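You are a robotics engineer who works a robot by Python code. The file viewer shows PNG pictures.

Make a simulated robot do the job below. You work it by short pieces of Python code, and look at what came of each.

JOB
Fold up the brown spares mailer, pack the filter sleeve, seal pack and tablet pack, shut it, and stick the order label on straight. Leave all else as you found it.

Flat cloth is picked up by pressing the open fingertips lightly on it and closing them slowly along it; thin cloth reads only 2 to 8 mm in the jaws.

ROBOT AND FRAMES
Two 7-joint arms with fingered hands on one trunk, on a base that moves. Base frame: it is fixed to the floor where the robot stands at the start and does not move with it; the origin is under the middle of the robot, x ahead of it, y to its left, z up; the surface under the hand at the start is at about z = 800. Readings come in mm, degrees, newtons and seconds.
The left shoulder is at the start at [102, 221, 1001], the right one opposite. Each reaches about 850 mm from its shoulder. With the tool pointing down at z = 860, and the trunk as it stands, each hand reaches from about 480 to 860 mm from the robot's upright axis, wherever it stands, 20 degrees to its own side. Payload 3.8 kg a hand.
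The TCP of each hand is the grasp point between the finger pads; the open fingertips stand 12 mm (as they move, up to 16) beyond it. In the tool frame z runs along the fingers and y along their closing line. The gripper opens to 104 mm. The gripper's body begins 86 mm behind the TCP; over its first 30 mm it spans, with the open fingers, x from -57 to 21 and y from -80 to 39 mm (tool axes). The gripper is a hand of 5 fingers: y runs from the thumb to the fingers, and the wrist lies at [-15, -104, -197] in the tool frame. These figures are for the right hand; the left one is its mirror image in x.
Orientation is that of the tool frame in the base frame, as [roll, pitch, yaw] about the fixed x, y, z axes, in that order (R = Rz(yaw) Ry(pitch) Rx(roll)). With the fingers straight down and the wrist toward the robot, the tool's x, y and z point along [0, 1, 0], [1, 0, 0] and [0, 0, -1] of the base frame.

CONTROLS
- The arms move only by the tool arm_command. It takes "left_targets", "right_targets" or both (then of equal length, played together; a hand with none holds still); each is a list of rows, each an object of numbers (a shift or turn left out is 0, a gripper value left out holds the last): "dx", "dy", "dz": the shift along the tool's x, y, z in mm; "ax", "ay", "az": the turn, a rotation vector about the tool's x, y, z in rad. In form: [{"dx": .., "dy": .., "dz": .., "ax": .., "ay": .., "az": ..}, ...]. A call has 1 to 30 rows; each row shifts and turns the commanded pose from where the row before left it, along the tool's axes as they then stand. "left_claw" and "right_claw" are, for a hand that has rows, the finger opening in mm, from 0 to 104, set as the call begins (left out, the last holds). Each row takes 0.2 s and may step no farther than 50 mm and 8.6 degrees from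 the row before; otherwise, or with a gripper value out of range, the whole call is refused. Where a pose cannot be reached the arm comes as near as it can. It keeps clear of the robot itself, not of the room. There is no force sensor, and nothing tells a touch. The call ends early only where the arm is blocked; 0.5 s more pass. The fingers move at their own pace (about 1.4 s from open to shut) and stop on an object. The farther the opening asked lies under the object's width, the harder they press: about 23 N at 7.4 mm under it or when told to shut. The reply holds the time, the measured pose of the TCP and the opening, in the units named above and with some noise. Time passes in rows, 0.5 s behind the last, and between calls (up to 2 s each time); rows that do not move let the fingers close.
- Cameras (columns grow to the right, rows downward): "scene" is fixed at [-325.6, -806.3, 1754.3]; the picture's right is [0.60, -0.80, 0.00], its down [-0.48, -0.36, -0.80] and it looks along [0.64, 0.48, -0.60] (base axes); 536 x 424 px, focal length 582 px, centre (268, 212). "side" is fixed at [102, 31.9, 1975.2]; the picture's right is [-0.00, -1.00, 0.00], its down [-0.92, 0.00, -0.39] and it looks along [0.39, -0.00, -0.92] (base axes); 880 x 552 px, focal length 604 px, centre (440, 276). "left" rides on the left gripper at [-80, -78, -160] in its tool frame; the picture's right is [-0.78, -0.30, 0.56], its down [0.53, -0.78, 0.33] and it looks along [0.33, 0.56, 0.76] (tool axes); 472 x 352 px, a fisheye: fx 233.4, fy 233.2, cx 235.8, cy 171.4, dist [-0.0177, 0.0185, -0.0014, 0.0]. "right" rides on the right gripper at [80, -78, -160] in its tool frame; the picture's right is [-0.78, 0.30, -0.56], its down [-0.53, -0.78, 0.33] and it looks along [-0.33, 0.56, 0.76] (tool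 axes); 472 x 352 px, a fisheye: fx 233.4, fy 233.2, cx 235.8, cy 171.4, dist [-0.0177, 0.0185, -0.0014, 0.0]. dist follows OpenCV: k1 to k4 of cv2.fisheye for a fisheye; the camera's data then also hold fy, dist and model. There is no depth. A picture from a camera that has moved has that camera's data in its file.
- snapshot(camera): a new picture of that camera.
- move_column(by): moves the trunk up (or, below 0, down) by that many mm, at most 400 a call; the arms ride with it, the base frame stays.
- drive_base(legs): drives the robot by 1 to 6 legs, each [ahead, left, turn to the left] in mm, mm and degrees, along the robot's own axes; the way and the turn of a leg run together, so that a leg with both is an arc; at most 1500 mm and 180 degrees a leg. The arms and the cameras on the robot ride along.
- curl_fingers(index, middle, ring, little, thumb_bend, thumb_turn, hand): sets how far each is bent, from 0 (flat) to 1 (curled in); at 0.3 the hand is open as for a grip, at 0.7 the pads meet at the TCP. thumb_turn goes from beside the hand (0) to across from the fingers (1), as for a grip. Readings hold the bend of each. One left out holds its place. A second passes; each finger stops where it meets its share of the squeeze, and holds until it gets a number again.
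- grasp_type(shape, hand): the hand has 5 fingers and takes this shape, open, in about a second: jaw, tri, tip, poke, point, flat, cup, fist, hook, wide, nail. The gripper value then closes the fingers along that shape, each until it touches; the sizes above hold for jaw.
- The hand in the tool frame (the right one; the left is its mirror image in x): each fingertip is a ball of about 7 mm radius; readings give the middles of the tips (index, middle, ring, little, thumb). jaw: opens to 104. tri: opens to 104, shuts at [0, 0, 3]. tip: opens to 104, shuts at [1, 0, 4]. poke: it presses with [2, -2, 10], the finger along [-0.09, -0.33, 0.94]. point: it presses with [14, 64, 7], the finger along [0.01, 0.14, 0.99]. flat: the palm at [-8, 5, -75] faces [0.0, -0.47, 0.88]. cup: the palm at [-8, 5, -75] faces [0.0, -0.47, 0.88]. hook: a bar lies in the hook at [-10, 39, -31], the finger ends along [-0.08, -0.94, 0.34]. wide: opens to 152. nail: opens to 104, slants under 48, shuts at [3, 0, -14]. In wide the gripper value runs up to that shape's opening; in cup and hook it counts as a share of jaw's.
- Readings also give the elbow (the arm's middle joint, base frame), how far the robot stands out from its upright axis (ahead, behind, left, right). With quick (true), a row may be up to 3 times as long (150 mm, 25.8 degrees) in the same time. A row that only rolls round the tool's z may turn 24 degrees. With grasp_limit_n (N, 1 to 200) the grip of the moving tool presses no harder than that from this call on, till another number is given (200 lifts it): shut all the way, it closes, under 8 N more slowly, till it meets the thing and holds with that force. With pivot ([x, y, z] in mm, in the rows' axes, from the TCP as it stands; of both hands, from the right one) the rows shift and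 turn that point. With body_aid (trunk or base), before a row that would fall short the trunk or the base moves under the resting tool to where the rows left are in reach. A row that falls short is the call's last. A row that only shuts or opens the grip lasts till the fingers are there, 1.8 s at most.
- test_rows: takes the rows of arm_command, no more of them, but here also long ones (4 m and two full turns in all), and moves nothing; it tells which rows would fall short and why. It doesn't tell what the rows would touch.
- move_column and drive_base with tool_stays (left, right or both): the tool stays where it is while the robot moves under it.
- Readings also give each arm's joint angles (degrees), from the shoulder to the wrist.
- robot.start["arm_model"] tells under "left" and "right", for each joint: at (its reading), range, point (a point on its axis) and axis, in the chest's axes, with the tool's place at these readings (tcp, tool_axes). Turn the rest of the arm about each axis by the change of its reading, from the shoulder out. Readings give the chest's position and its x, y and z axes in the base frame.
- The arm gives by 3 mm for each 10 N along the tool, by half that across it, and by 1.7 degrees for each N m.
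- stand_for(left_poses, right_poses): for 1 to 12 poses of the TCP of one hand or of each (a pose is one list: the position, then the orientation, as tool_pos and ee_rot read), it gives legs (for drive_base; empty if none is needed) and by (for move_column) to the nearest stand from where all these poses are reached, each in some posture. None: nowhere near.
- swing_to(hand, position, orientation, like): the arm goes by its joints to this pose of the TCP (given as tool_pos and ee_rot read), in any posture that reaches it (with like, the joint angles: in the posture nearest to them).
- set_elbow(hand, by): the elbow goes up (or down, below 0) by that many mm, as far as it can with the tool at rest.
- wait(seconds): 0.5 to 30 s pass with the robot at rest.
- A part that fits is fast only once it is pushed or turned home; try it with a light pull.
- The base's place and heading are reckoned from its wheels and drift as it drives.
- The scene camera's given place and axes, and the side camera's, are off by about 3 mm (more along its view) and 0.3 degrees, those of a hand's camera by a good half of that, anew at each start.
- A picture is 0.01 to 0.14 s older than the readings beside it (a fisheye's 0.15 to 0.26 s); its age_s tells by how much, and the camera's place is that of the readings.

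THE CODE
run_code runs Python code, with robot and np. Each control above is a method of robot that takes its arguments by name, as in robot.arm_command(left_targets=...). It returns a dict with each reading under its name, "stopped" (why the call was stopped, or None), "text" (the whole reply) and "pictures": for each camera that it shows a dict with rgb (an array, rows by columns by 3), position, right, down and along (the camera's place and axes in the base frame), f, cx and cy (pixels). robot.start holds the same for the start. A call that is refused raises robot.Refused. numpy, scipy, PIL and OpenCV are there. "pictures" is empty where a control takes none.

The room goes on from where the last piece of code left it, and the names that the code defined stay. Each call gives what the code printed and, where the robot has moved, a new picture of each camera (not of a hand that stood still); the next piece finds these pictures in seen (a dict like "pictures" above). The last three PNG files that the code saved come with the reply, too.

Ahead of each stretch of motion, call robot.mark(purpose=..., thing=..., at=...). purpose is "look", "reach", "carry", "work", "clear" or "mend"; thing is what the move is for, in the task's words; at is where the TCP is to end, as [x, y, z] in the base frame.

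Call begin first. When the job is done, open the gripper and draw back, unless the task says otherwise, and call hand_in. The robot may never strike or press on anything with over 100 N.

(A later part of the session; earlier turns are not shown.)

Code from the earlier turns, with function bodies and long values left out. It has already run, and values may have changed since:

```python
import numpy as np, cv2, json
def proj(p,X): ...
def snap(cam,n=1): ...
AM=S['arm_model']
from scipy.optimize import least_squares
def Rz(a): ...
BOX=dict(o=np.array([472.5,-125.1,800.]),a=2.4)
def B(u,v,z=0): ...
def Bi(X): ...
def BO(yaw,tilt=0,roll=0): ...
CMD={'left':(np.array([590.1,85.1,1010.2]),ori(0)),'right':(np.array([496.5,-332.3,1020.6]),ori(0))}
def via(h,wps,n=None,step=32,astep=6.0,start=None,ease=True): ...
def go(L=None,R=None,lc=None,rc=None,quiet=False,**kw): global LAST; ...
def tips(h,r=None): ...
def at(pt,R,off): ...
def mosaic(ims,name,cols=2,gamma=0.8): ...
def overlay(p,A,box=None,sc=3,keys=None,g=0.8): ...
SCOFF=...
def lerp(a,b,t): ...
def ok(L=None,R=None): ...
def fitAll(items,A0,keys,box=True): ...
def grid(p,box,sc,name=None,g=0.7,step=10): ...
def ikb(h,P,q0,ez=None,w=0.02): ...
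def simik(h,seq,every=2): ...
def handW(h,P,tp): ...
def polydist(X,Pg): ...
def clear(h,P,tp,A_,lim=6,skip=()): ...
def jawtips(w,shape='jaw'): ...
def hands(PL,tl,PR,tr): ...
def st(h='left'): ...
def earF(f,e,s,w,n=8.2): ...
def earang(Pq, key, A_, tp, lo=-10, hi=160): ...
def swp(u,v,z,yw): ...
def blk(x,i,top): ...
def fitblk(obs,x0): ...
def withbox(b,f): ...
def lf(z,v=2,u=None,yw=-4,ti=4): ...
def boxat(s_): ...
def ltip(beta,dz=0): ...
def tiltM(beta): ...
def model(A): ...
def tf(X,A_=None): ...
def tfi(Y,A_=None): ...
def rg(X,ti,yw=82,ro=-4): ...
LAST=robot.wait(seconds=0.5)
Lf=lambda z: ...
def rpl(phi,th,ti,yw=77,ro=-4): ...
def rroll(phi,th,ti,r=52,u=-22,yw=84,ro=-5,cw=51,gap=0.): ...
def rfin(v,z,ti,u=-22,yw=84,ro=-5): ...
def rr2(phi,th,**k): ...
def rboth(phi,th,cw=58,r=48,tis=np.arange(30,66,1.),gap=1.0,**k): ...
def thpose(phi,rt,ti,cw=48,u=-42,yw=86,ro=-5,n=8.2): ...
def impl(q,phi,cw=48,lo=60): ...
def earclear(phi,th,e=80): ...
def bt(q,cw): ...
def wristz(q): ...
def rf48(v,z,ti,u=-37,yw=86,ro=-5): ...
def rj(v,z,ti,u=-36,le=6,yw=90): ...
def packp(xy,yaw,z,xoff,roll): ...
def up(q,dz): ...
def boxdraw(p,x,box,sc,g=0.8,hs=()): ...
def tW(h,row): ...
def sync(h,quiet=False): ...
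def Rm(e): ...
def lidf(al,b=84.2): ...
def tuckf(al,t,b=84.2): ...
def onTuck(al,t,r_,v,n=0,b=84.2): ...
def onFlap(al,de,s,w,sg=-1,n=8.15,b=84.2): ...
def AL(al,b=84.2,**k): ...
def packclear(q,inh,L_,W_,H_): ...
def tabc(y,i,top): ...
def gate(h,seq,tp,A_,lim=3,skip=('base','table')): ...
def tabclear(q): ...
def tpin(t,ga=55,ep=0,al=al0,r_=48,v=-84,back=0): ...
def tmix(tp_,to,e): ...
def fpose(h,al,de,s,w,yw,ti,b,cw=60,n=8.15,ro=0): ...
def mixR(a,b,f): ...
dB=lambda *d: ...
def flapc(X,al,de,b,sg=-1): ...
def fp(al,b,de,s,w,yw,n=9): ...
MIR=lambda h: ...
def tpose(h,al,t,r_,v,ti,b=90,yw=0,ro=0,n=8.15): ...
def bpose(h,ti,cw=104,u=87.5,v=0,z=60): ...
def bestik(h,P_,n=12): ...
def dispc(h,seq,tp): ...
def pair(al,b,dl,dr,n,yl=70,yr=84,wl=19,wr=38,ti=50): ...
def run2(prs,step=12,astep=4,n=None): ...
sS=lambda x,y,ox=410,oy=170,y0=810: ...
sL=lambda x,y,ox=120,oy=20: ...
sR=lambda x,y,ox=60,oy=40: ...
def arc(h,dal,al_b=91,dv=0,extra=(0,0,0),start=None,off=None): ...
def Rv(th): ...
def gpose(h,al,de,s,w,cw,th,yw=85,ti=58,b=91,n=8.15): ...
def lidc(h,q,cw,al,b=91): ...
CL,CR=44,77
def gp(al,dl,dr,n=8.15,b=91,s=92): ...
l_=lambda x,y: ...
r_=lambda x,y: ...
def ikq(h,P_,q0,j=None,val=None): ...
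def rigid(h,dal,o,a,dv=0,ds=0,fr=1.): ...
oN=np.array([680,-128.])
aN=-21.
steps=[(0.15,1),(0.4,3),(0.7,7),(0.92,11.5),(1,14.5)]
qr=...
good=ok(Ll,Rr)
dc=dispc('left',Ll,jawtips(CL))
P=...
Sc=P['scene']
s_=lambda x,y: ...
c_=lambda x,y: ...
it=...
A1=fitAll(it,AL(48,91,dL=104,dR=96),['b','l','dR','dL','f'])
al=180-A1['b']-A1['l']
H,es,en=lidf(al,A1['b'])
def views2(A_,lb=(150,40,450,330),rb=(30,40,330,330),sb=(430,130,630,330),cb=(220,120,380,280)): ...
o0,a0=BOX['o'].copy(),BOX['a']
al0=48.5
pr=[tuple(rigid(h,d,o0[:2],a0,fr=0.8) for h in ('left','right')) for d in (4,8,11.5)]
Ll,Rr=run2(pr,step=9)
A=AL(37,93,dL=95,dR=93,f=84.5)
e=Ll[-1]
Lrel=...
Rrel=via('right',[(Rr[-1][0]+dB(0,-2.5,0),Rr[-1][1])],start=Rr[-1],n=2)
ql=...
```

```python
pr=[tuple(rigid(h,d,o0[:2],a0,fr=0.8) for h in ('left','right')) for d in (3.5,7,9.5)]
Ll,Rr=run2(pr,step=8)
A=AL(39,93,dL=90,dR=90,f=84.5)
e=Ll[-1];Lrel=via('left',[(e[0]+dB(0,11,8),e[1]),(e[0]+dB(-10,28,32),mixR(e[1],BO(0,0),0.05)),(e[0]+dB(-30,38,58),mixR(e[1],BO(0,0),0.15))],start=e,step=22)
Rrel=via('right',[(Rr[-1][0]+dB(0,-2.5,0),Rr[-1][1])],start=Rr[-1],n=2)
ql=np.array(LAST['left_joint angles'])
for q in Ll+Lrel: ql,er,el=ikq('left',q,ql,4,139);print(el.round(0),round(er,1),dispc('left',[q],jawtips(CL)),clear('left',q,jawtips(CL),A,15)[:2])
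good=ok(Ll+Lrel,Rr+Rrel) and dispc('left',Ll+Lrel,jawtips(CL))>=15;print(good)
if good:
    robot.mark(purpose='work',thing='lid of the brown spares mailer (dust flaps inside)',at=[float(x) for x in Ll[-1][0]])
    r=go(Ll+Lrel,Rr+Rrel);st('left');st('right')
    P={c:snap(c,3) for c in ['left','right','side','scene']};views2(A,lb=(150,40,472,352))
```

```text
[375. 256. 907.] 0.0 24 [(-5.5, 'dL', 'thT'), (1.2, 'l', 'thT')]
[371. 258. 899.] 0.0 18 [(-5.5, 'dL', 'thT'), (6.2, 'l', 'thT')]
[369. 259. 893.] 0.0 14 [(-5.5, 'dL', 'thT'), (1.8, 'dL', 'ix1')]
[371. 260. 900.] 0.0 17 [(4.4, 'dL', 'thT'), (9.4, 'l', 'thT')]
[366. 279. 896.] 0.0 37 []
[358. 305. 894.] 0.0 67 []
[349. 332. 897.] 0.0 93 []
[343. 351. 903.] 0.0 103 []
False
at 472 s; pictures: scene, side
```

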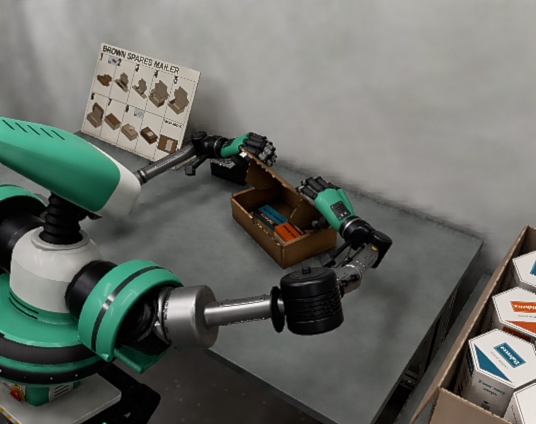

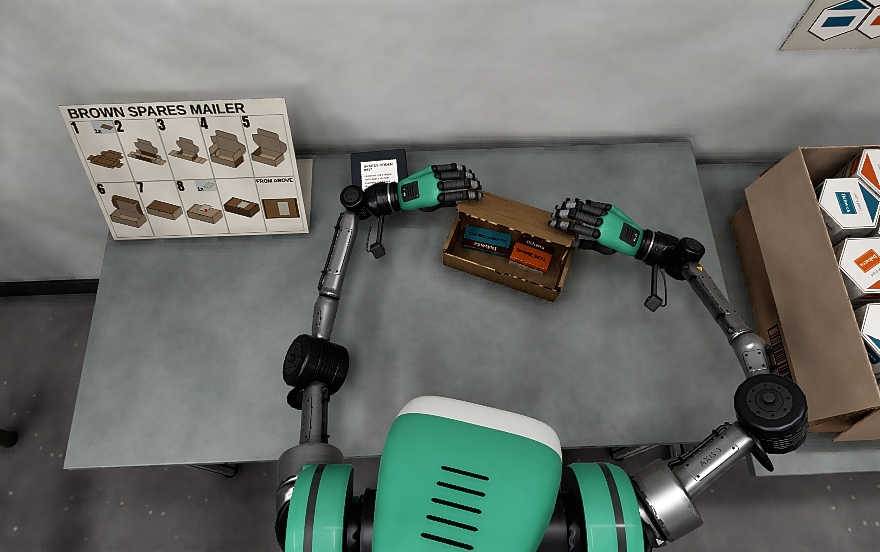

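```python
pr=[(rigid('left',d,o0[:2],a0,fr=0.35),rigid('right',d,o0[:2],a0,fr=0.8)) for d in (3.5,7,9.5)]
Ll,Rr=run2(pr,step=8)
e=Ll[-1];Lrel=via('left',[(e[0]+dB(0,11,8),e[1]),(e[0]+dB(-10,28,32),mixR(e[1],BO(0,0),0.05)),(e[0]+dB(-30,38,58),mixR(e[1],BO(0,0),0.15))],start=e,step=22)
dc=dispc('left',Ll+Lrel,jawtips(CL));good=ok(Ll+Lrel,Rr+Rrel) and dc>=15;print(good,dc,clear('left',e,jawtips(CL),A,10))
if good:
    robot.mark(purpose='work',thing='lid of the brown spares mailer (dust flaps inside)',at=[float(x) for x in Ll[-1][0]])
    r=go(Ll+Lrel,Rr+Rrel);st('left');st('right')
    P={c:snap(c,3) for c in ['left','right','side','scene']};views2(A,lb=(150,40,472,352))
```

```text
True 20 [(-5.5, 'dL', 'thT'), (3.9, 'l', 'ixT'), (4.5, 'dL', 'ix1'), (4.5, 'l', 'ix1'), (5.6, 'dL', 'ix2'), (5.6, 'l', 'ix2'), (7.4, 't', 'ix1'), (7.8, 't', 'ix2')]
t 474.0 stopped: None
  left box [-25.2 138.1 185.1] err [-0.4 -1.7  0.1] rot err [-0.   0.1  0.4] w 42.0 q [ 81  30 -41  72 134 -52 -78] elb [344 350 902]
  right box [ -2.5 -98.3 125.1] err [ 0.3 -1.3  2.6] rot err [-0.1  0.  -0.1] w 75.9 q [-40 120  36  85  38  62  45] elb [ 252 -467 1066]
left idx [-22.5 116.5 207.2] mid [ -8.  127.  208.7] ring [  2.  137.8 214.8] th [-29.3 151.6 158.5] bend [0.53, 0.53, 0.53, 0.53, 0.55, 1.0]
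right idx [-17.4 -71.4 158.6] mid [ -1.3 -71.  162.5] ring [ 13.1 -73.8 169.6] th [   8.2 -119.6   86.9] bend [0.41, 0.41, 0.4, 0.41, 0.41, 0.99]
at 474 s; pictures: scene, right, left, side, a.png
```

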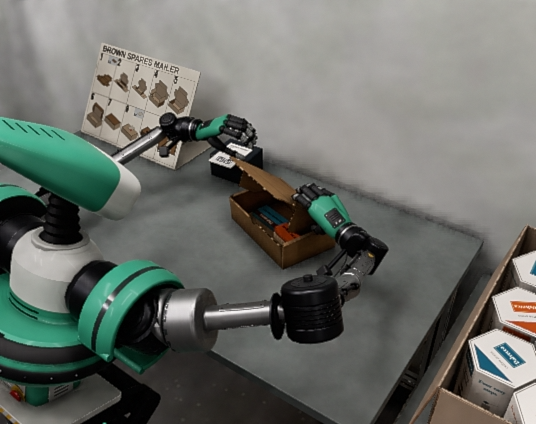

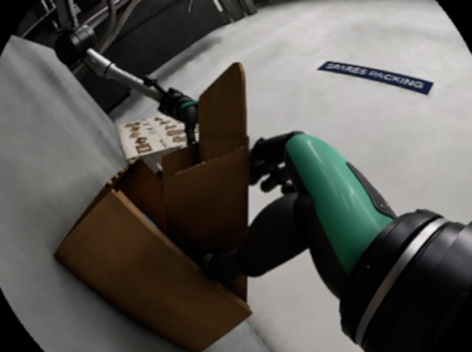

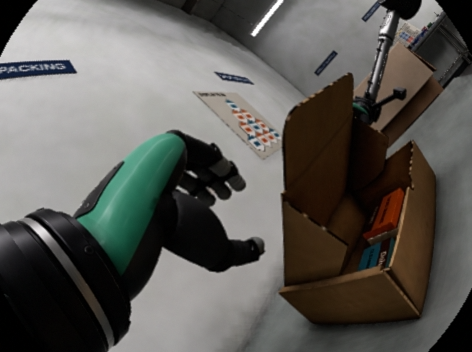

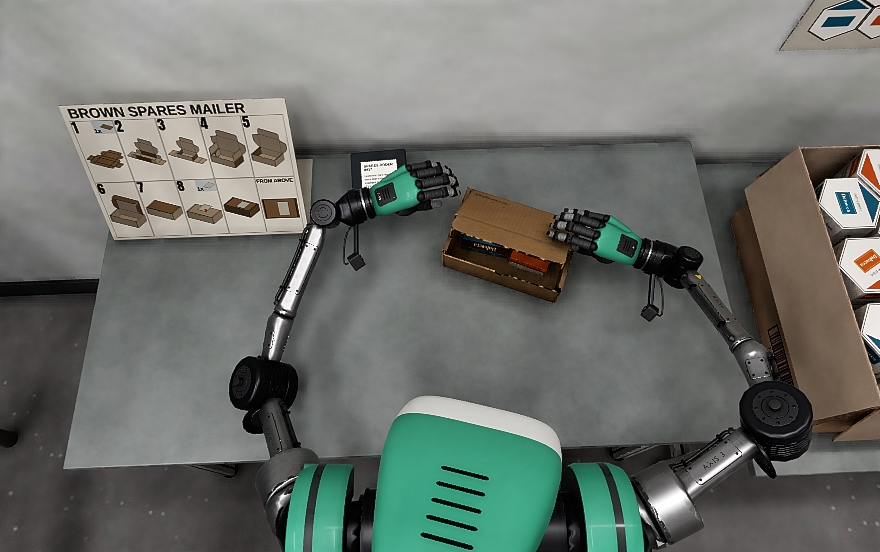

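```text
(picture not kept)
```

```python
S=P['side'];Rc=P['right'];Lc=P['left'];Sc=P['scene']
def fitE(items,edges,A0,keys,box=True):
    o0=BOX['o'].copy();a0=BOX['a']
    def res(x):
        if box: BOX['o']=np.array([x[0],x[1],800.]);BOX['a']=x[2]
        A_=dict(A0);A_.update(dict(zip(keys,x[3:])));M=model(A_);off=lambda p:(SCOFF if 580<p['f']<590 else 0)
        r=[proj(p,B(*M[k][i]))[0]-off(p)-[u,v] for (p,u,v),k,i in items]
        for (p,u,v),k,i,j in edges:
            U=proj(p,np.array([B(*q) for q in np.linspace(M[k][i],M[k][j],25)]))-off(p);d=np.linalg.norm(U-[u,v],axis=1);m=min(max(d.argmin(),1),23);T=U[m+1]-U[m-1];T/=np.linalg.norm(T)
            r.append([1.5*((U[m]-[u,v])@[-T[1],T[0]])])
        return np.concatenate(r)
    s=least_squares(res,[o0[0],o0[1],a0]+[A0.get(k,0) for k in keys],loss='soft_l1');res(s.x)
    A_=dict(A0);A_.update({k:round(float(v),1) for k,v in zip(keys,s.x[3:])});print(BOX['o'].round(1),round(BOX['a'],1),{k:A_[k] for k in keys},'alpha',round(180-A_['b']-A_['l'],1),'res',s.fun.round(1));return A_
print(model(A)['t'].round(0))
l_=lambda x,y:(Lc,150+x/3,40+y/3);r_=lambda x,y:(Rc,30+(x-966)/3,40+y/3);s_=lambda x,y:(S,430+x/4,130+(y-936)/4);c_=lambda x,y:(Sc,220+(x-966)/5,120+(y-936)/5)
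it=[(s_(497,1622),'sR',0),(s_(498,1582),'f',1),(s_(49,1422),'f',2),(s_(52,1470),'f',3),(s_(168,1168),'l',3),(c_(1281,1680),'sR',0),(c_(1025,1422),'f',3),
(l_(395,462),'l',2),(l_(597,612),'dL',5),(l_(718,298),'dR',5),(l_(712,686),'f',2),(l_(810,830),'f',3),(l_(786,301),'f',1),(l_(400,737),'l',3),
(r_(1474,298),'l',2),(r_(1618,296),'l',1),(r_(1366,408),'dR',5),(r_(1360,352),'dL',5),(r_(1040,645),'sR',0),(r_(1618,795),'l',0)]
mosaic([grid(S,(440,200,580,300),7,step=10),grid(Lc,(260,50,380,200),5,step=10),grid(Rc,(170,45,290,170),6,step=10),grid(Sc,(220,140,320,220),9,step=10)],'a.png',gamma=1)
```

```text
[[ -44. -108.  170.]
 [ -82. -108.  201.]
 [ -92. -103.  209.]
 [ -97.  -89.  213.]
 [ -97.   89.  213.]
 [ -92.  103.  209.]
 [ -82.  108.  201.]
 [ -44.  108.  170.]]
at 474 s; pictures: a.png
```

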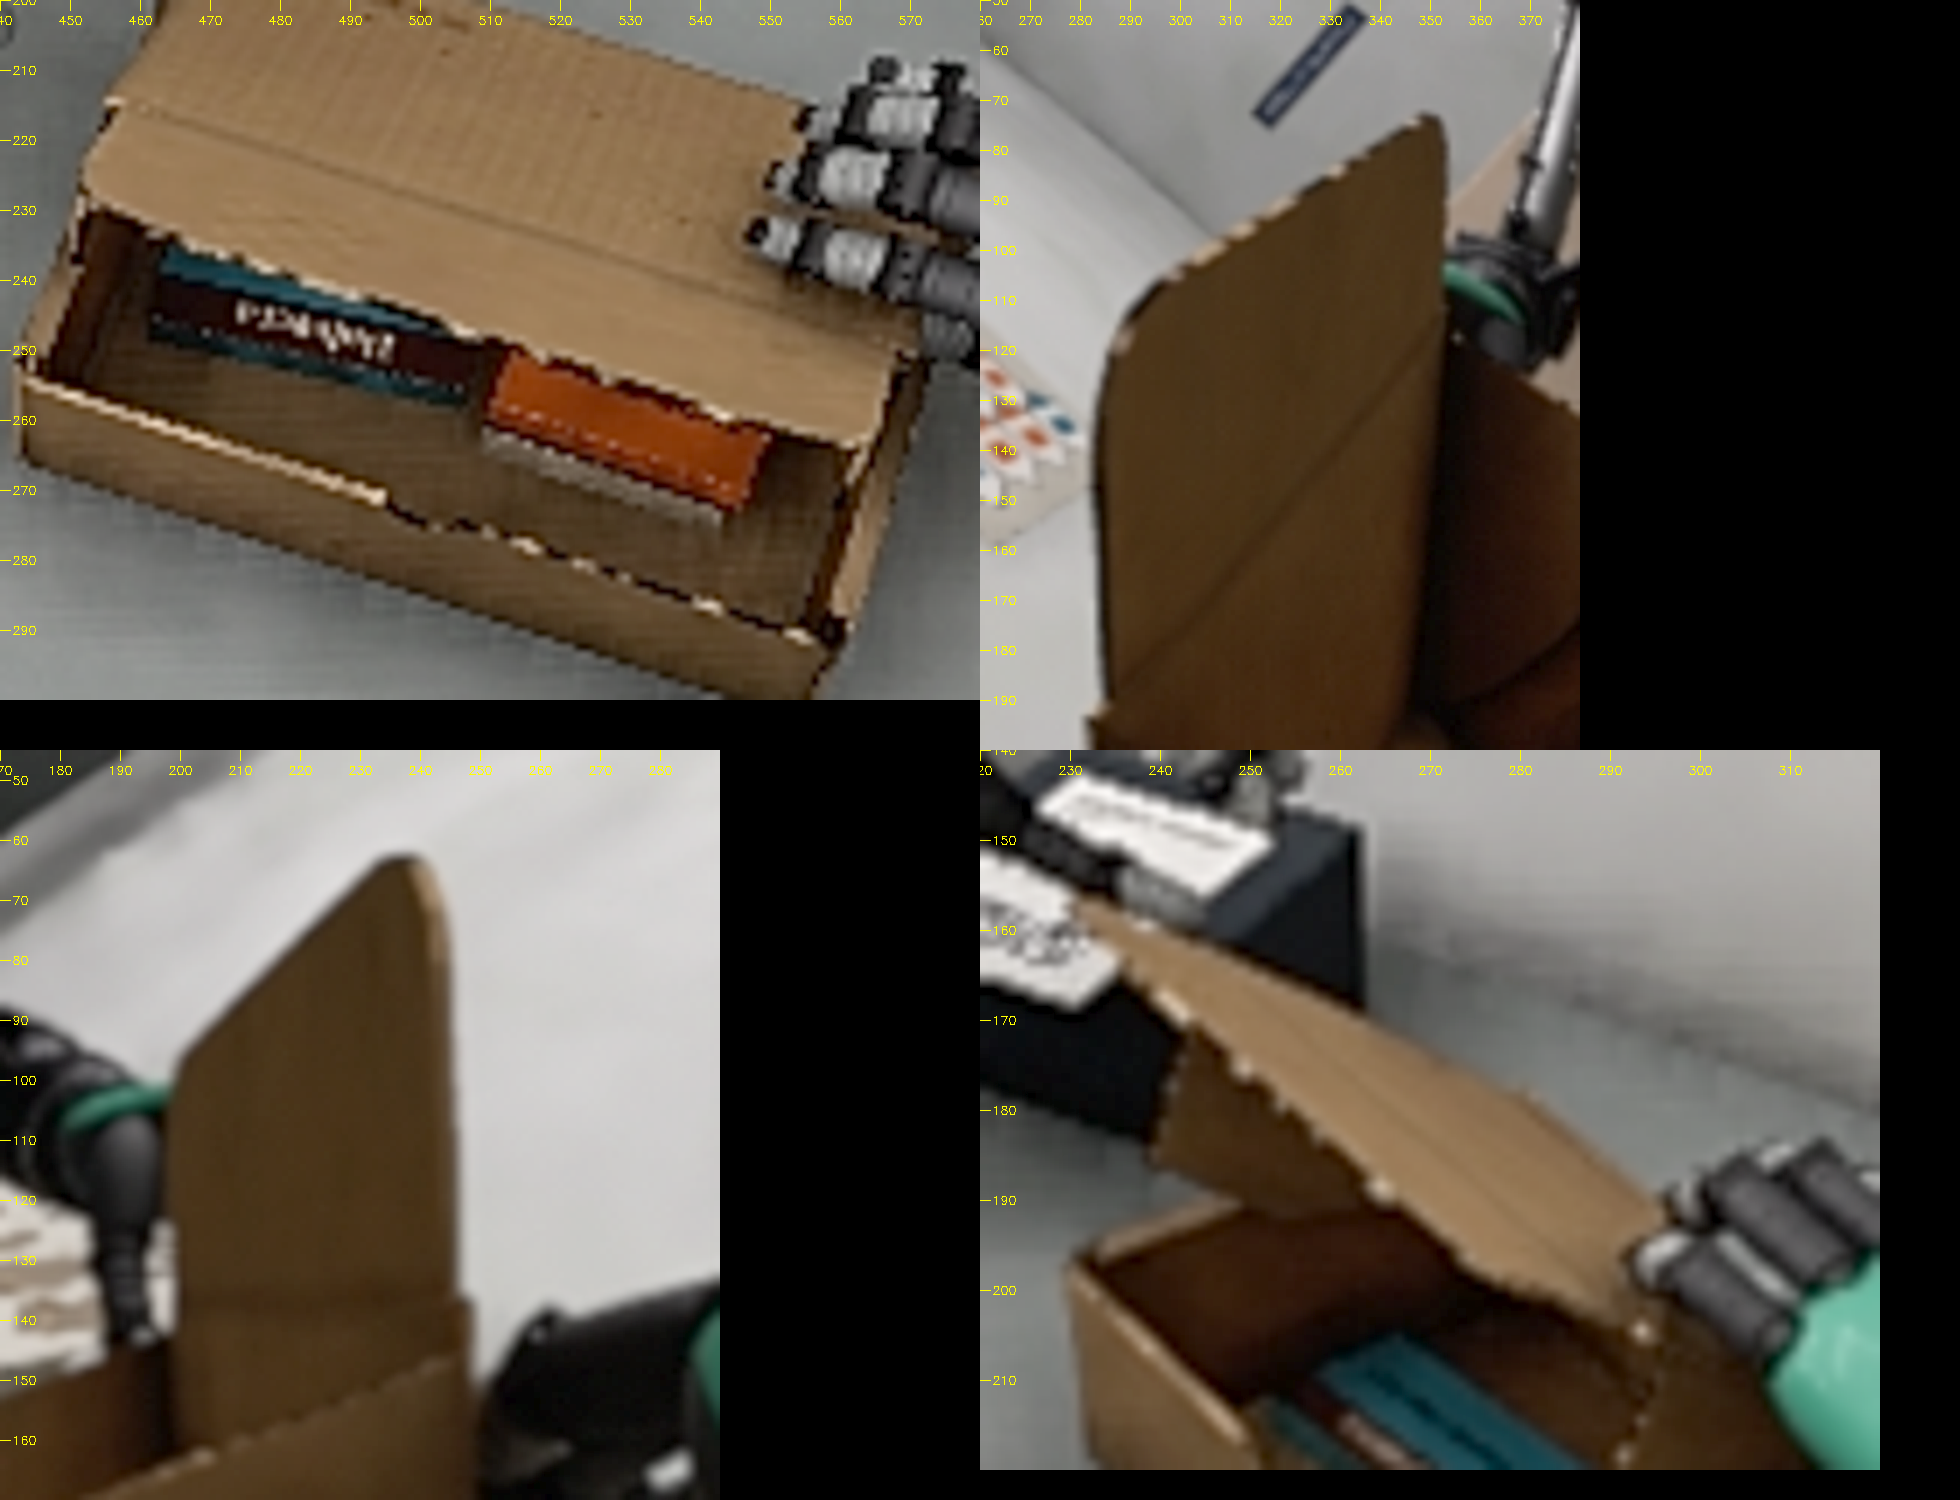

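```python
ed=[((S,470,235.6),'t',3,4),((S,506,247),'t',3,4),((S,543,259),'t',3,4),((Lc,307,99.5),'t',3,4),((Lc,331,84.3),'t',3,4),((Rc,208,88.8),'t',3,4),((Rc,228,68),'t',3,4),((Sc,241,167.5),'t',3,4),((Sc,264.5,188.5),'t',3,4),((S,480,222.5),'l',1,2),((S,540,241),'l',1,2)]
A=fitE(it,ed,dict(A,t=3),['b','l','t','f','dL','dR']);al=180-A['b']-A['l']
M=model(A);print('edge',M['t'][3].round(1),'crease',M['l'][1].round(1),'hinge',M['l'][0].round(1),'front top',M['f'][1].round(1))
H,es,en=lidf(al,A['b']);X=tips('right')-H;print(np.c_[X@es,X[:,1],-X@en].round(1)[:3])
views2(A,lb=(150,40,472,352))
```

```text
[ 653.2 -117.4  800. ] -19.9 {'b': 92.6, 'l': 47.6, 't': 1.4, 'f': 85.4, 'dL': 92.9, 'dR': 100.9} alpha 39.8 res [ 0.2  1.4  4.4  0.2  1.   2.5  1.   2.6  0.7  2.1 -0.4  0.7  0.2  1.3 -0.6  2.8 -0.  -0.1 -2.2  2.9  0.2  2.  -2.2  0.9  0.1  2.4  0.6  0.9 -1.  -2.5  0.7 -1.1 -1.6  1.6 -1.4 -1.7 -5.6  0.9 -3.9
  0.2  1.   0.8  1.1 -0.4 -0.5  2.9  1.2  0.4  1.1  1.2  0.6]
edge [-95.6 -89.  213.9] crease [ -41.9 -111.7  171.4] hinge [  75.7 -111.7   73.4] front top [ -84.9 -120.3   73.1]
[[123.1 -70.8   8.3]
 [113.2 -70.6  21.6]
 [106.8 -73.6  36.3]]
at 474 s; pictures: a.png
```

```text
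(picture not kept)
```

```python
BOX['o']=np.array([654,-117.5,800]);A.update(dL=88,dR=90);bb=92.6
sync('left',True);sync('right',True)
def tq(al,t,r_,ti,n=8.15): return tpose('left',al,t,r_,2.5,ti,b=bb,n=n)
pre=tq(39.8,1.4,64,10,n=22);c=CMD['left']
Lw=[(B(-62,120,232),mixR(c[1],pre[1],0.3)),(B(-88,62,252),mixR(c[1],pre[1],0.72)),(pre[0]+dB(-2,8,10),mixR(c[1],pre[1],0.97)),pre]
Lt=via('left',Lw,step=34,astep=7.5);print(len(Lt))
print(gate('left',Lt[:4],jawtips(30),A,10),gate('left',Lt[4:],jawtips(0),A,3),min(hands(q,jawtips(10),CMD['right'],jawtips(CR)) for q in Lt))
TP=[(39.8,1.4,64,10),(36,6,64,12),(35.5,20,63.5,22),(36,35,63,34),(36,50,62.5,44),(36,65,61,50),(34,78,56,47),(31,90,50,43),(28,100,47,40),(21,98,47,40)]
TQ=[tq(*x) for x in TP]
print(ok(Lt+TQ));simik('left',Lt+TQ,2)
for x,q in zip(TP,TQ): print(x,wristz(q),clear('left',q,jawtips(0),AL(x[0],bb,t=x[1]),6)[:7],'edge',Bi(onTuck(x[0],x[1],68.5,0,0,bb))[[0,2]].round(0))
def bq(u,ti=24,yw=90,v=23,z=63): return at(B(u,v,z),BO(yw,ti),jawtips(CR)[0])
for yw in (90,93): print(yw,clear('right',bq(84.5,yw=yw),jawtips(CR),AL(36,bb),12))
print(ikb('right',bq(86),LAST['right_joint angles']))
```

```text
12
left least clearance ((19.4, 't', 'thT'), 3)
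left least clearance ((6.0, 't', 'thT'), 7)
True True 98.0
True
0 [ 82.  34. -44.  79. 131. -47. -70.] 0.0 [337. 366. 908.]
2 [ 90.  43. -53.  92. 120. -35. -45.] 0.0 [323. 402. 945.]
4 [104.  48. -65. 103.  92. -34.  -1.] 0.0 [316. 420. 998.]
6 [115.  41. -69. 106.  72. -52.  32.] 0.0 [ 335.  393. 1038.]
8 [123.  30. -73. 102.  69. -69.  47.] 0.0 [ 356.  344. 1077.]
10 [127.  20. -76.  95.  69. -79.  55.] 0.0 [ 367.  294. 1100.]
12 [127.  18. -78.  95.  69. -82.  60.] 0.0 [ 371.  282. 1099.]
14 [123.  25. -81. 114.  52. -78.  73.] 0.0 [ 367.  318. 1076.]
16 [115.  29. -91. 128.  14. -78.  90.] 0.0 [ 368.  338. 1033.]
18 [111.  28. -96. 126.   4. -77.  94.] 0.0 [ 371.  333. 1013.]
20 [111.  27. -95. 121.  12. -74.  91.] 0.0 [ 374.  325. 1013.]
21 [109.  27. -97. 121.   9. -74.  93.] 0.0 [ 374.  326. 1004.]
(39.8, 1.4, 64, 10) [-231.  -15.  396.] [(-1.1, 't', 'thT'), (0.9, 't', 'ixT'), (0.9, 't', 'miT'), (4.3, 't', 'riT')] edge [-96. 214.]
(36, 6, 64, 12) [-250.  -15.  376.] [(-0.3, 't', 'thT'), (1.0, 't', 'ixT'), (1.0, 't', 'miT'), (4.6, 't', 'riT')] edge [-107.  198.]
(35.5, 20, 63.5, 22) [-286.  -15.  332.] [(-0.3, 't', 'thT'), (1.1, 't', 'ixT'), (1.1, 't', 'miT'), (4.9, 't', 'riT')] edge [-115.  181.]
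(36, 35, 63, 34) [-315.  -15.  277.] [(-0.6, 't', 'thT'), (1.1, 't', 'ixT'), (1.1, 't', 'miT'), (5.0, 't', 'riT')] edge [-117.  165.]
(36, 50, 62.5, 44) [-330.  -15.  224.] [(-0.5, 't', 'thT'), (1.1, 't', 'ixT'), (1.1, 't', 'miT'), (5.1, 't', 'riT')] edge [-115.  147.]
(36, 65, 61, 50) [-331.  -15.  185.] [(-0.3, 't', 'thT'), (1.0, 't', 'ixT'), (1.0, 't', 'miT'), (5.1, 't', 'riT')] edge [-108.  130.]
(34, 78, 56, 47) [-320.  -15.  182.] [(0.8, 't', 'ixT'), (0.8, 't', 'miT'), (1.2, 't', 'thT'), (4.9, 't', 'riT')] edge [-100.  111.]
(31, 90, 50, 43) [-306.  -15.  185.] [(0.6, 't', 'ixT'), (0.6, 't', 'miT'), (4.2, 't', 'riT'), (5.7, 't', 'thT')] edge [-91.  94.]
(28, 100, 47, 40) [-296.  -15.  186.] [(0.4, 't', 'ixT'), (0.4, 't', 'miT'), (2.9, 't', 'mi2'), (3.2, 't', 'riT'), (4.6, 't', 'ix2'), (5.0, 't', 'ri2')] edge [-81.  80.]
(21, 98, 47, 40) [-300.  -15.  167.] [(0.3, 't', 'ixT'), (0.3, 't', 'miT'), (0.8, 't', 'mi2'), (2.4, 't', 'ix2'), (2.6, 't', 'ri2'), (2.6, 't', 'riT'), (4.3, 'f', 'ixT')] edge [-83.  62.]
90 [(-0.1, 'b', 'ixT'), (-0.1, 'l', 'ixT'), (0.8, 'b', 'th1'), (0.8, 'l', 'th1'), (3.0, 'b', 'th2'), (3.0, 'l', 'th2'), (3.6, 'b', 'thT'), (6.5, 'l', 'ix2'), (6.6, 'b', 'ix2')]
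93 [(0.0, 'b', 'ixT'), (0.0, 'l', 'ixT'), (6.2, 'b', 'th1'), (6.2, 'l', 'th1'), (6.7, 'b', 'ix2'), (6.7, 'l', 'ix2'), (8.2, 'b', 'th2'), (8.6, 'l', 'th2'), (8.7, 'b', 'thT')]
(array([-66. , 147. ,  71.6,  43. , -14.7,  61.7,  97.7]), np.float64(0.8962749607584335), array([ 359.8, -356.9, 1018.6]))
at 474 s; pictures: scene, side
```

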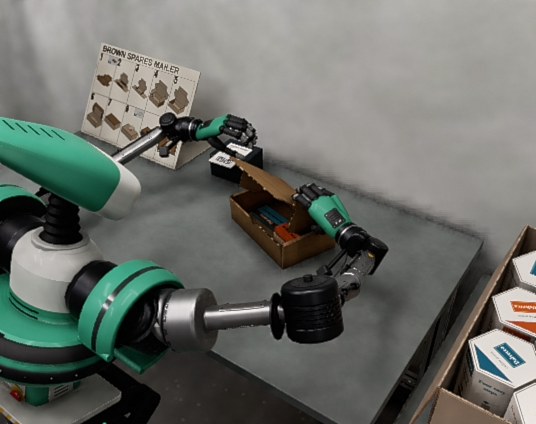

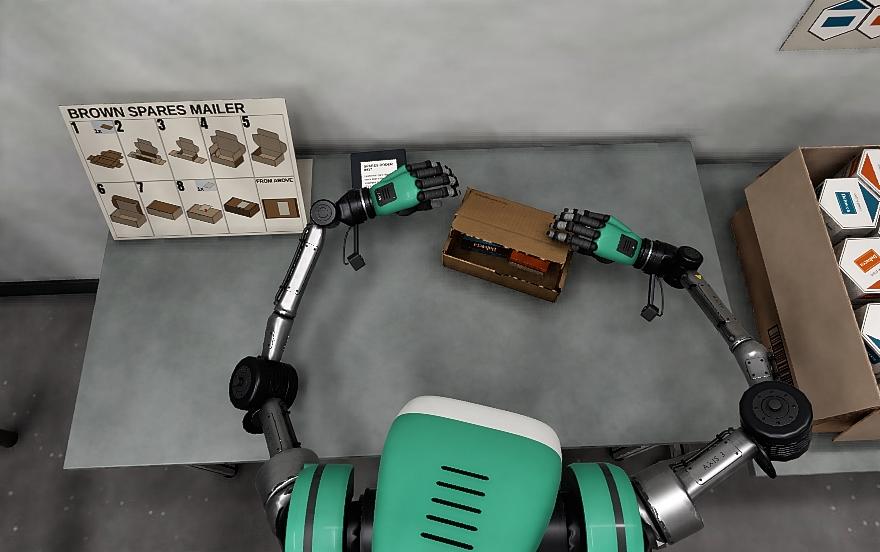

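```python
robot.mark(purpose='reach',thing='tuck flap of the brown spares mailer',at=[float(x) for x in TQ[0][0]])
r=go(Lt,None,lc=0);st('left');st('right')
P={c:snap(c,3) for c in ['left','right','side','scene']}
def views3(A_,lb=(110,100,400,352),rb=(40,20,330,310),sb=(420,160,620,340),cb=(190,110,350,280)):
    mosaic([overlay(P['left'],A_,lb,3,keys=['t','l','f']),overlay(P['right'],A_,rb,3,keys=['t','l','f']),overlay(P['side'],A_,sb,4.3,keys=['t','l','f','s']),grid(P['scene'],cb,5,step=20)],'a.png',gamma=0.9)
views3(A)
c=CMD['right']
Rw=[(c[0]+dB(4,-10,18),c[1]),(c[0]+dB(60,-26,30),mixR(c[1],bq(86)[1],0.45)),(bq(112,v=-40,z=90)[0],mixR(c[1],bq(86)[1],0.9)),bq(104,v=15,z=66),bq(88)]
Rb=via('right',Rw,step=28,astep=7);print(len(Rb),ok(None,Rb));simik('right',Rb,2)
```

```text
t 477.3 stopped: None
  left box [-85.5  -0.7 231.3] err [ 0.1 -0.8  0.2] rot err [0.1 0.2 0.1] w 0.0 q [135  17 -86  92  76 -75  60] elb [ 358  278 1135]
left idx [-79.   -4.5 226.9] mid [-82.9   9.  227.3] ring [-81.6  26.4 232.3] th [-86.8   0.4 230.4] bend [0.68, 0.71, 0.71, 0.71, 0.72, 1.0]
right idx [-14.6 -70.2 157.8] mid [  1.2 -71.9 159. ] ring [ 18.1 -77.5 161.8] th [  11.3 -119.4   86.1] bend [0.41, 0.43, 0.46, 0.48, 0.42, 0.99]
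right hand would fall short: row 9 (row 9: joint 1, 2 at its end (1 is at the shoulder); short by 24.0 mm and 2.0 degrees; another posture of the arm reaches the last pose; with body_aid the robot looks for a place from which the rows are in reach)
right 
12 False
0 [-38. 119.  36.  84.  37.  63.  47.] 0.0 [ 245. -468. 1070.]
2 [-34. 124.  32.  77.  32.  64.  58.] 0.0 [ 254. -456. 1089.]
4 [-38. 136.  30.  60.  31.  69.  71.] 0.0 [ 298. -414. 1102.]
6 [-54. 147.  37.  38.  25.  73.  80.] 0.0 [ 350. -366. 1058.]
8 [-66. 147.  70.  34. -10.  69.  93.] 5.7 [ 360. -357. 1017.]
10 [-66. 147.  72.  41. -14.  62.  97.] 9.6 [ 360. -357. 1018.]
11 [-66. 147.  72.  43. -15.  62.  98.] 2.0 [ 360. -357. 1018.]
at 477 s; pictures: scene, right, left, side, a.png
```

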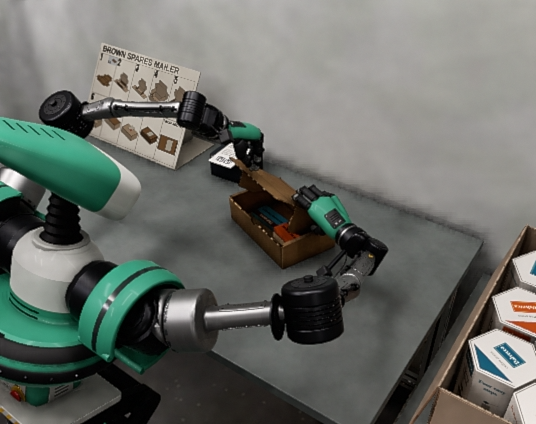

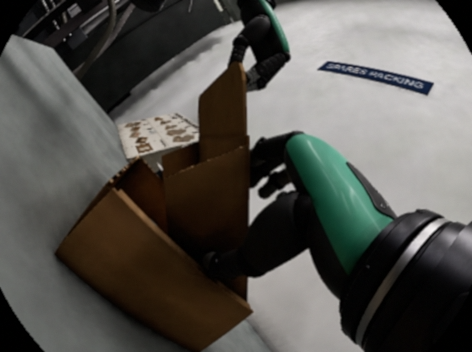

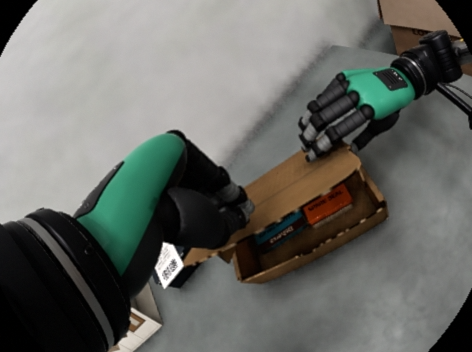

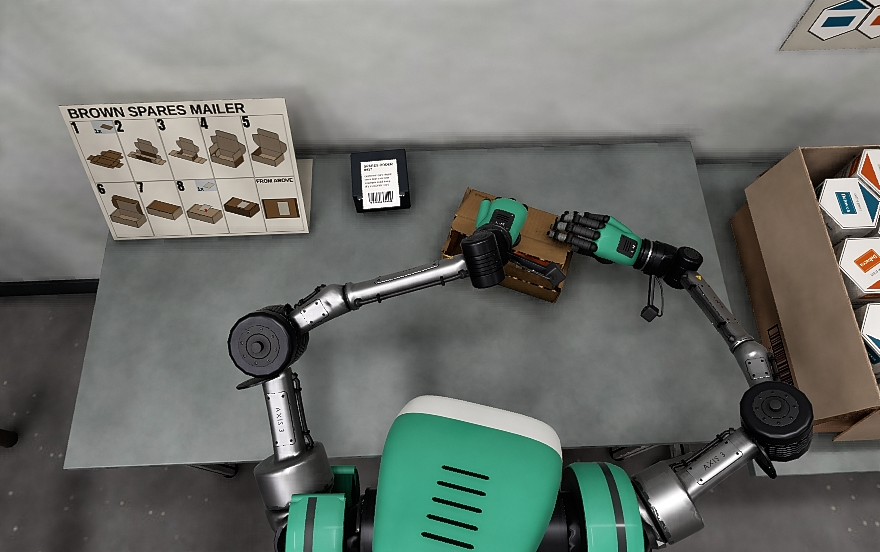

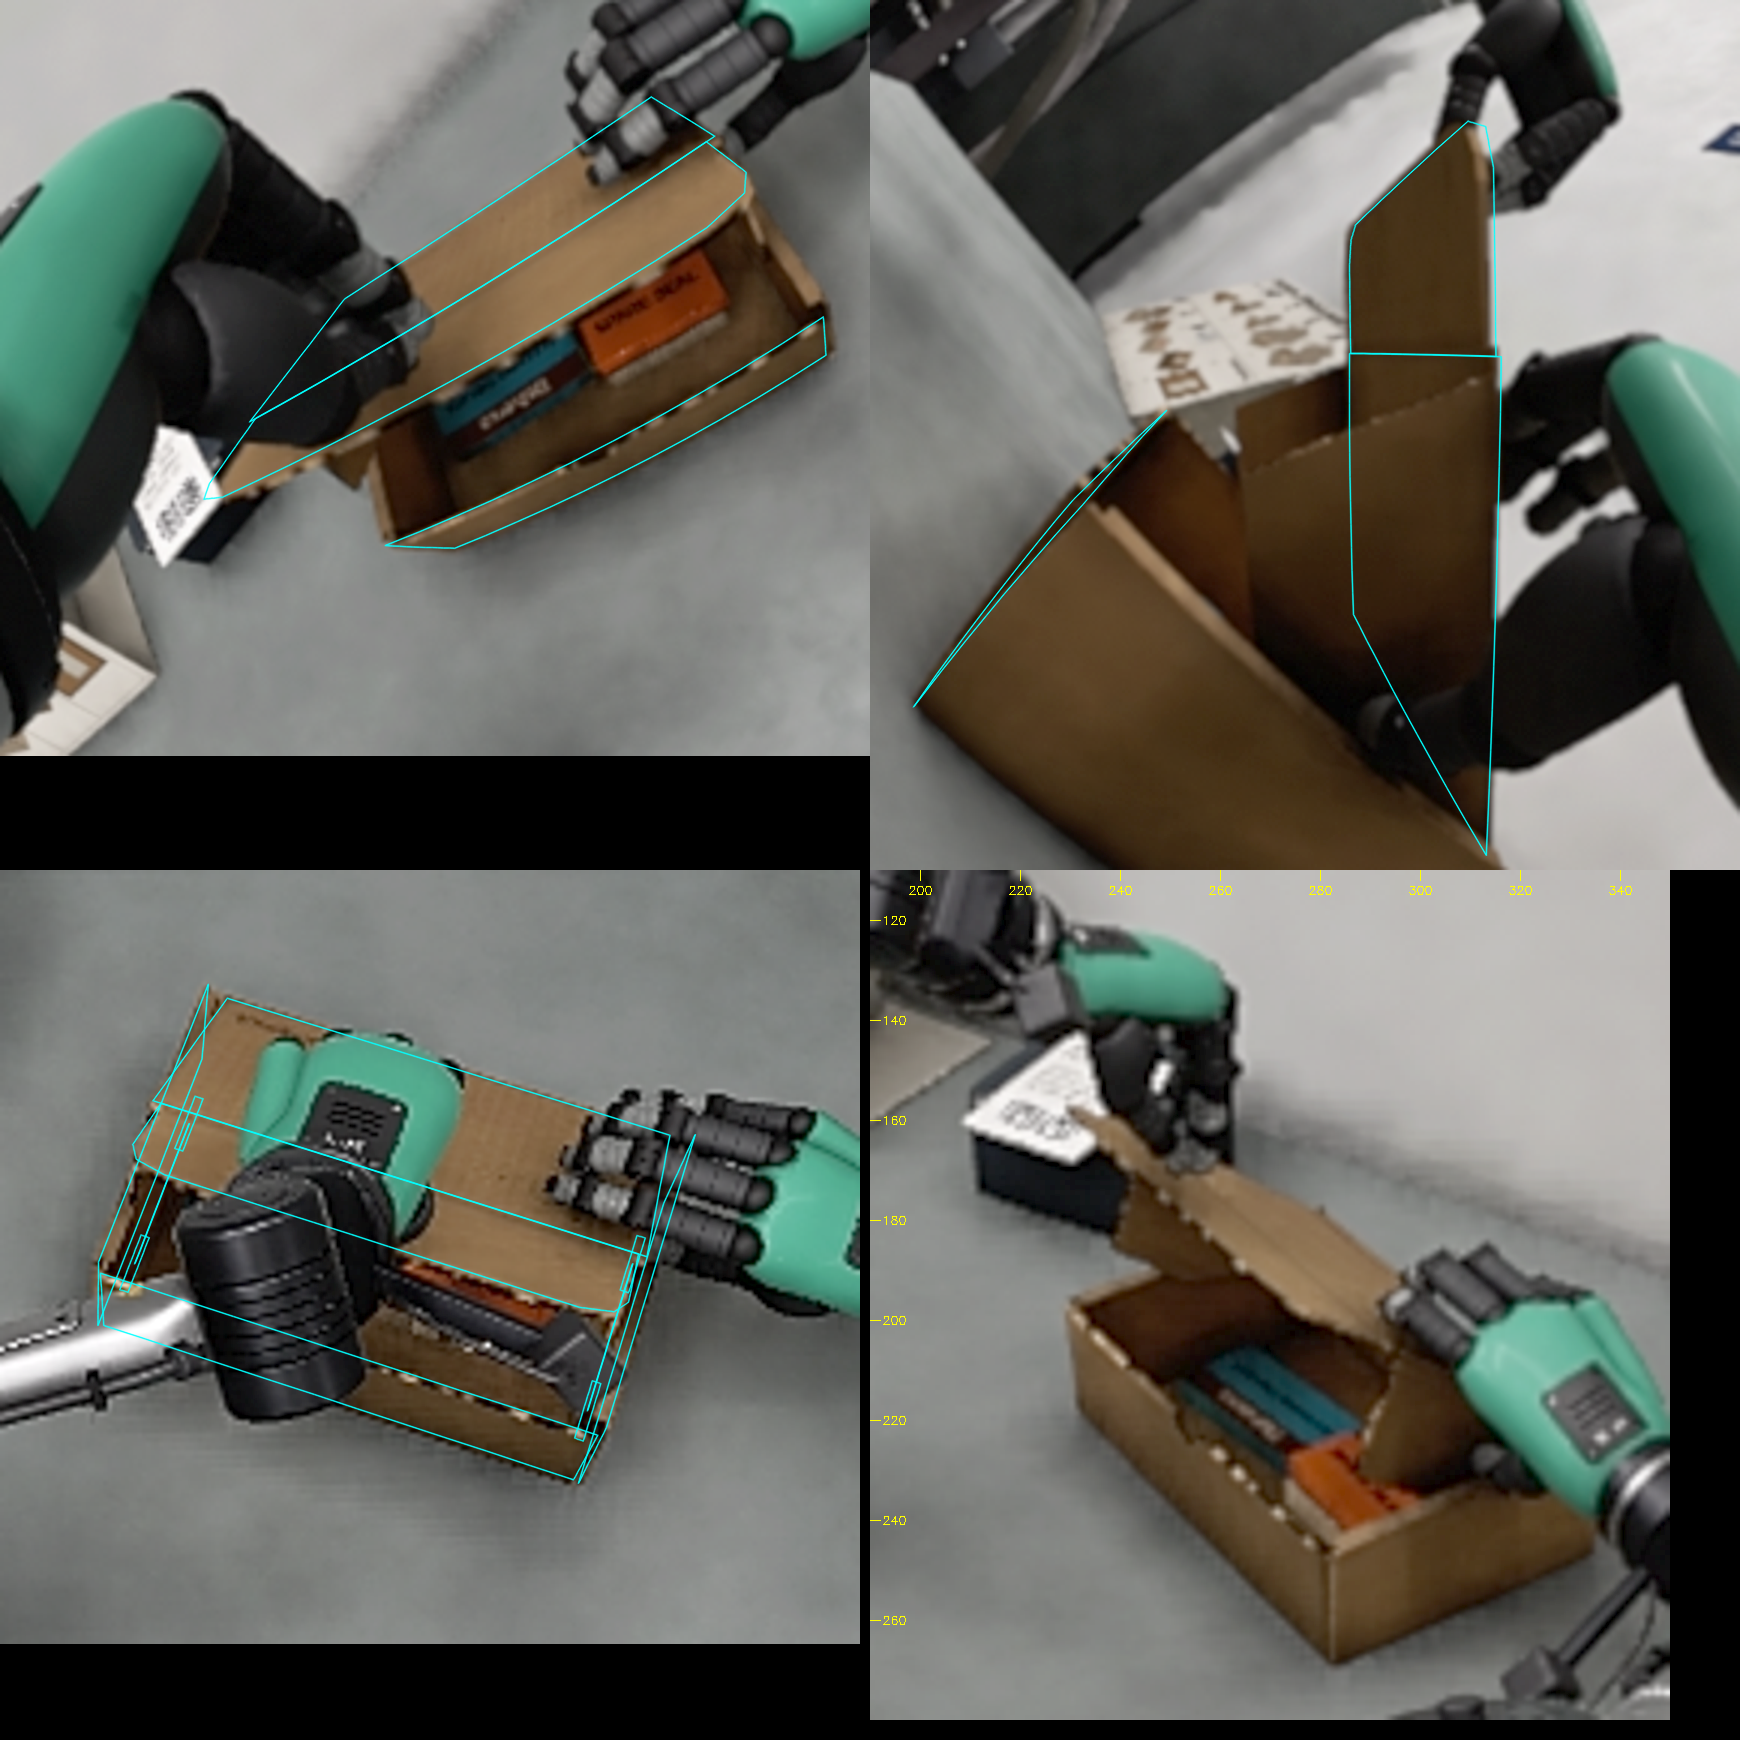

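```python
print(np.array(LAST['left_fingertips']))
print(np.array(LAST['right_fingertips']))
def bq(u,ti=28,ro=-15,yw=90,v=18,z=62,cw=CR): return at(B(u,v,z),BO(yw,ti,ro),jawtips(cw)[0])
Ab=AL(36,bb)
for ti,ro,yw in [(28,15,90),(28,-15,90),(28,-22,90),(34,-20,90),(34,-20,92)]:
    q=bq(90,ti,ro,yw);c_=clear('right',q,jawtips(CR),Ab,25,skip=('l','t','dR'));u=90-c_[0][0]
    q=bq(u,ti,ro,yw);qq=np.array(LAST['right_joint angles'])
    for k in (0.3,0.6,1): qq,e,el=ikb('right',lerp(CMD['right'],q,k),qq)
    print(ti,ro,yw,round(u,1),wristz(q),qq.round(0),round(e,1),el.round(0),clear('right',q,jawtips(CR),Ab,10)[:8],bt(q,CR)[4].round(0))
```

```text
[[ -3.8   5.7   5.5]
 [  9.7   1.9   4.4]
 [ 27.1   4.1  -0.3]
 [ 43.5   6.1 -12.5]
 [  1.1  -1.4   0.7]]
[[  5.   46.1   3.7]
 [-10.5  42.7   4. ]
 [-27.6  38.3   0.4]
 [-41.7  36.4 -11. ]
 [ -1.3 -44.4   3. ]]
28 15 90 84.3 [ 156. -202.  158.] [-66. 147.  65.  41.  -1.  68.  98.] 32.0 [ 360. -358. 1015.] [(0.0, 'b', 'ixT'), (2.2, 'l', 'ixT'), (4.1, 'b', 'thT'), (8.9, 'b', 'ix2'), (8.9, 'l', 'ix2'), (9.0, 'b', 'th2')] [ 90. -63.  18.]
28 -15 90 101.5 [  70. -207.  167.] [-47. 147.  34.  62.  32.  43.  65.] 0.0 [ 342. -367. 1083.] [(-0.6, 'b', 'th1'), (-0.6, 'l', 'th1'), (4.2, 'b', 'th2'), (4.7, 'l', 'th2')] [107. -64.  21.]
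28 -22 90 103.0 [  47. -205.  163.] [-44. 144.  32.  71.  38.  34.  53.] 0.0 [ 331. -378. 1094.] [(-7.2, 'b', 'th1'), (-7.2, 'l', 'th1'), (-1.3, 'b', 'th2'), (-0.2, 'l', 'th2'), (7.2, 'dR', 'th1')] [108. -65.  22.]
34 -20 90 104.5 [  56. -215.  140.] [-49. 143.  36.  67.  42.  39.  50.] 0.0 [ 335. -383. 1073.] [(-8.2, 'b', 'th1'), (-8.2, 'l', 'th1'), (1.7, 'b', 'th2'), (3.9, 'dR', 'th1'), (7.2, 'iR', 'th1'), (8.3, 'table', 'thT'), (8.7, 'l', 'palm'), (9.0, 'l', 'th2')] [110. -60.  13.]
34 -20 92 106.4 [  66. -217.  140.] [-51. 145.  36.  63.  41.  43.  52.] 0.0 [ 340. -377. 1069.] [(-3.0, 'b', 'th1'), (-3.0, 'l', 'th1'), (6.1, 'dR', 'th1'), (7.4, 'b', 'th2'), (8.3, 'table', 'thT'), (8.8, 'iR', 'th1')] [114. -60.  13.]
at 477 s; pictures: none, as the robot has not moved
```

```python
lo,hi=np.array(AM['right']['range']).T;Mb=model(Ab)['b'];res_=[]
def bcl(q,cw):
    X,r_,nm=handW('right',q,jawtips(cw));Xb=(X-BOX['o'])@Rz(BOX['a']);d=polydist(Xb+[0,0,1.15],Mb)-r_-1.15
    a=nm<=2;b=(nm>=12)&(nm<=14);return d[a].min(),d[b].min(),Xb[b][d[b].argmin()],(Xb[:,2]-r_).min()
for cw in (50,77):
  for ti in (24,32,40):
    for ro in (0,-5,-10):
      for v in (8,22):
        f=lambda x:np.array(bcl(bq(x[0],ti,ro,x[1],v,62,cw),cw)[:2])-[0,1]
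        s=least_squares(f,[95,95],diff_step=1e-3);q=bq(s.x[0],ti,ro,s.x[1],v,62,cw);c_=bcl(q,cw)
        qq=np.array([-50,140,40,60,25,55,70.]);qq,e,el=ikb('right',q,qq)
        # best margin over the elbow swivel
        m=max((min(np.minimum(a-lo,hi-a)) for a,e2,_ in (ikq('right',q,qq,0,val) for val in (-62,-56,-50,-44)) if e2<1),default=-9)
        res_.append((round(m,1),cw,ti,ro,v,s.x.round(1),wristz(q),c_[2].round(0),round(c_[3])))
for x in sorted(res_,key=lambda x:-x[0])[:12]: print(x)
```

```text
(np.float64(4.1), 50, 24, -10, 8, array([86.4, 93.3]), array([  84., -199.,  190.]), array([ 88., -85.,  83.]), 30)
(np.float64(4.1), 77, 24, -10, 8, array([86.5, 94.5]), array([  90., -211.,  185.]), array([  91., -101.,   77.]), 19)
(np.float64(3.9), 50, 24, -5, 8, array([85.4, 90.8]), array([  92., -198.,  191.]), array([ 88., -85.,  83.]), 30)
(np.float64(3.9), 50, 24, -10, 22, array([86.4, 93.3]), array([  84., -185.,  190.]), array([ 88., -71.,  83.]), 30)
(np.float64(3.9), 77, 24, -10, 22, array([86.5, 94.5]), array([  90., -197.,  185.]), array([ 91., -87.,  77.]), 19)
(np.float64(3.4), 77, 24, -5, 8, array([85.4, 92.4]), array([  98., -210.,  185.]), array([  91., -101.,   78.]), 19)
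(np.float64(2.8), 50, 32, -10, 8, array([86.2, 96.4]), array([  97., -214.,  160.]), array([ 92., -89.,  79.]), 22)
(np.float64(2.8), 77, 32, -10, 8, array([86.4, 96.7]), array([ 100., -225.,  153.]), array([  93., -103.,   76.]), 8)
(np.float64(1.8), 50, 24, -5, 22, array([85.4, 90.8]), array([  92., -184.,  191.]), array([ 88., -71.,  83.]), 30)
(np.float64(1.4), 77, 24, -5, 22, array([85.4, 92.4]), array([  98., -196.,  185.]), array([ 91., -87.,  78.]), 19)
(np.float64(1.3), 50, 24, 0, 8, array([84.6, 88.4]), array([ 100., -198.,  190.]), array([ 88., -79.,  71.]), 29)
(np.float64(0.8), 77, 32, -10, 22, array([86.4, 96.7]), array([ 100., -211.,  153.]), array([ 93., -89.,  76.]), 8)
at 477 s; pictures: none, as the robot has not moved
```

```python
CW=6
def tq(al,t,r_,ti,n=8.15,e=(0,0)): 
    return at(onTuck(al,t,r_,2.5,n,bb)+dB(e[0],0,e[1]),BO(0,ti),np.array([2.5,10,4.]))
BS=lambda u,v=14,z=62:bq(u,24,-10,94.5,v,z)
c=CMD['right'];R9=BS(86.5)[1];io=jawtips(CR)[0]
Rw=[(c[0]+dB(2,-14,14),c[1]),at(B(40,-92,150),mixR(c[1],R9,0.4),io),at(B(88,-80,100),mixR(c[1],R9,0.9),io),BS(97,-48,70),BS(95,4,63),BS(90)]
Rb=via('right',Rw,step=26,astep=7);print(len(Rb),ok(None,Rb));simik('right',Rb,2)
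for i,q in enumerate(Rb): print(i,bt(q,CR)[0].round(0),clear('right',q,jawtips(CR),Ab,9)[:3])
pre2=tq(39.8,1.4,61,-4,n=17);L1=via('left',[pre2],n=4)
print(clear('left',pre2,jawtips(CW),A,12))
r=go(L1,None,lc=CW);print(np.array(LAST['left_fingertips']))
```

```text
11 True
0 [-38. 119.  35.  85.  36.  63.  47.] 0.0 [ 242. -470. 1069.]
2 [-36. 123.  32.  77.  32.  64.  55.] 0.0 [ 255. -457. 1083.]
4 [-40. 135.  29.  62.  29.  65.  64.] 0.0 [ 298. -418. 1095.]
6 [-46. 145.  27.  51.  27.  64.  70.] 0.0 [ 336. -377. 1084.]
8 [-53. 147.  40.  49.  16.  59.  76.] 0.0 [ 349. -365. 1064.]
10 [-54. 147.  46.  51.  10.  54.  80.] 0.0 [ 351. -363. 1058.]
0 [-15. -81. 169.] []
1 [ -7. -89. 168.] []
2 [ 16. -93. 160.] []
3 [ 43. -92. 148.] []
4 [ 67. -87. 127.] []
5 [ 87. -80. 101.] []
6 [ 96. -62.  78.] []
7 [ 98. -38.  68.] []
8 [ 99. -17.  65.] []
9 [96.  1. 63.] []
10 [90. 14. 62.] [(3.3, 'b', 'ixT'), (3.3, 'l', 'ixT'), (4.2, 'b', 'th1')]
[(5.0, 't', 'thT'), (9.8, 't', 'ixT'), (9.8, 't', 'miT')]
t 478.7 stopped: None
  left box [-89.2  -0.1 228.1] err [-0.4  0.   0.8] rot err [ 0.1 -0.   0.1] w 5.4 q [134  10 -84  77  88 -84  49] elb [ 363  244 1137]
[[ -6.    9.8   3.7]
 [ 11.3  10.3   3.9]
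 [ 27.4  11.    0.4]
 [ 42.9  12.3 -11.4]
 [  0.3 -11.    3.1]]
at 479 s; pictures: scene, left, side
```

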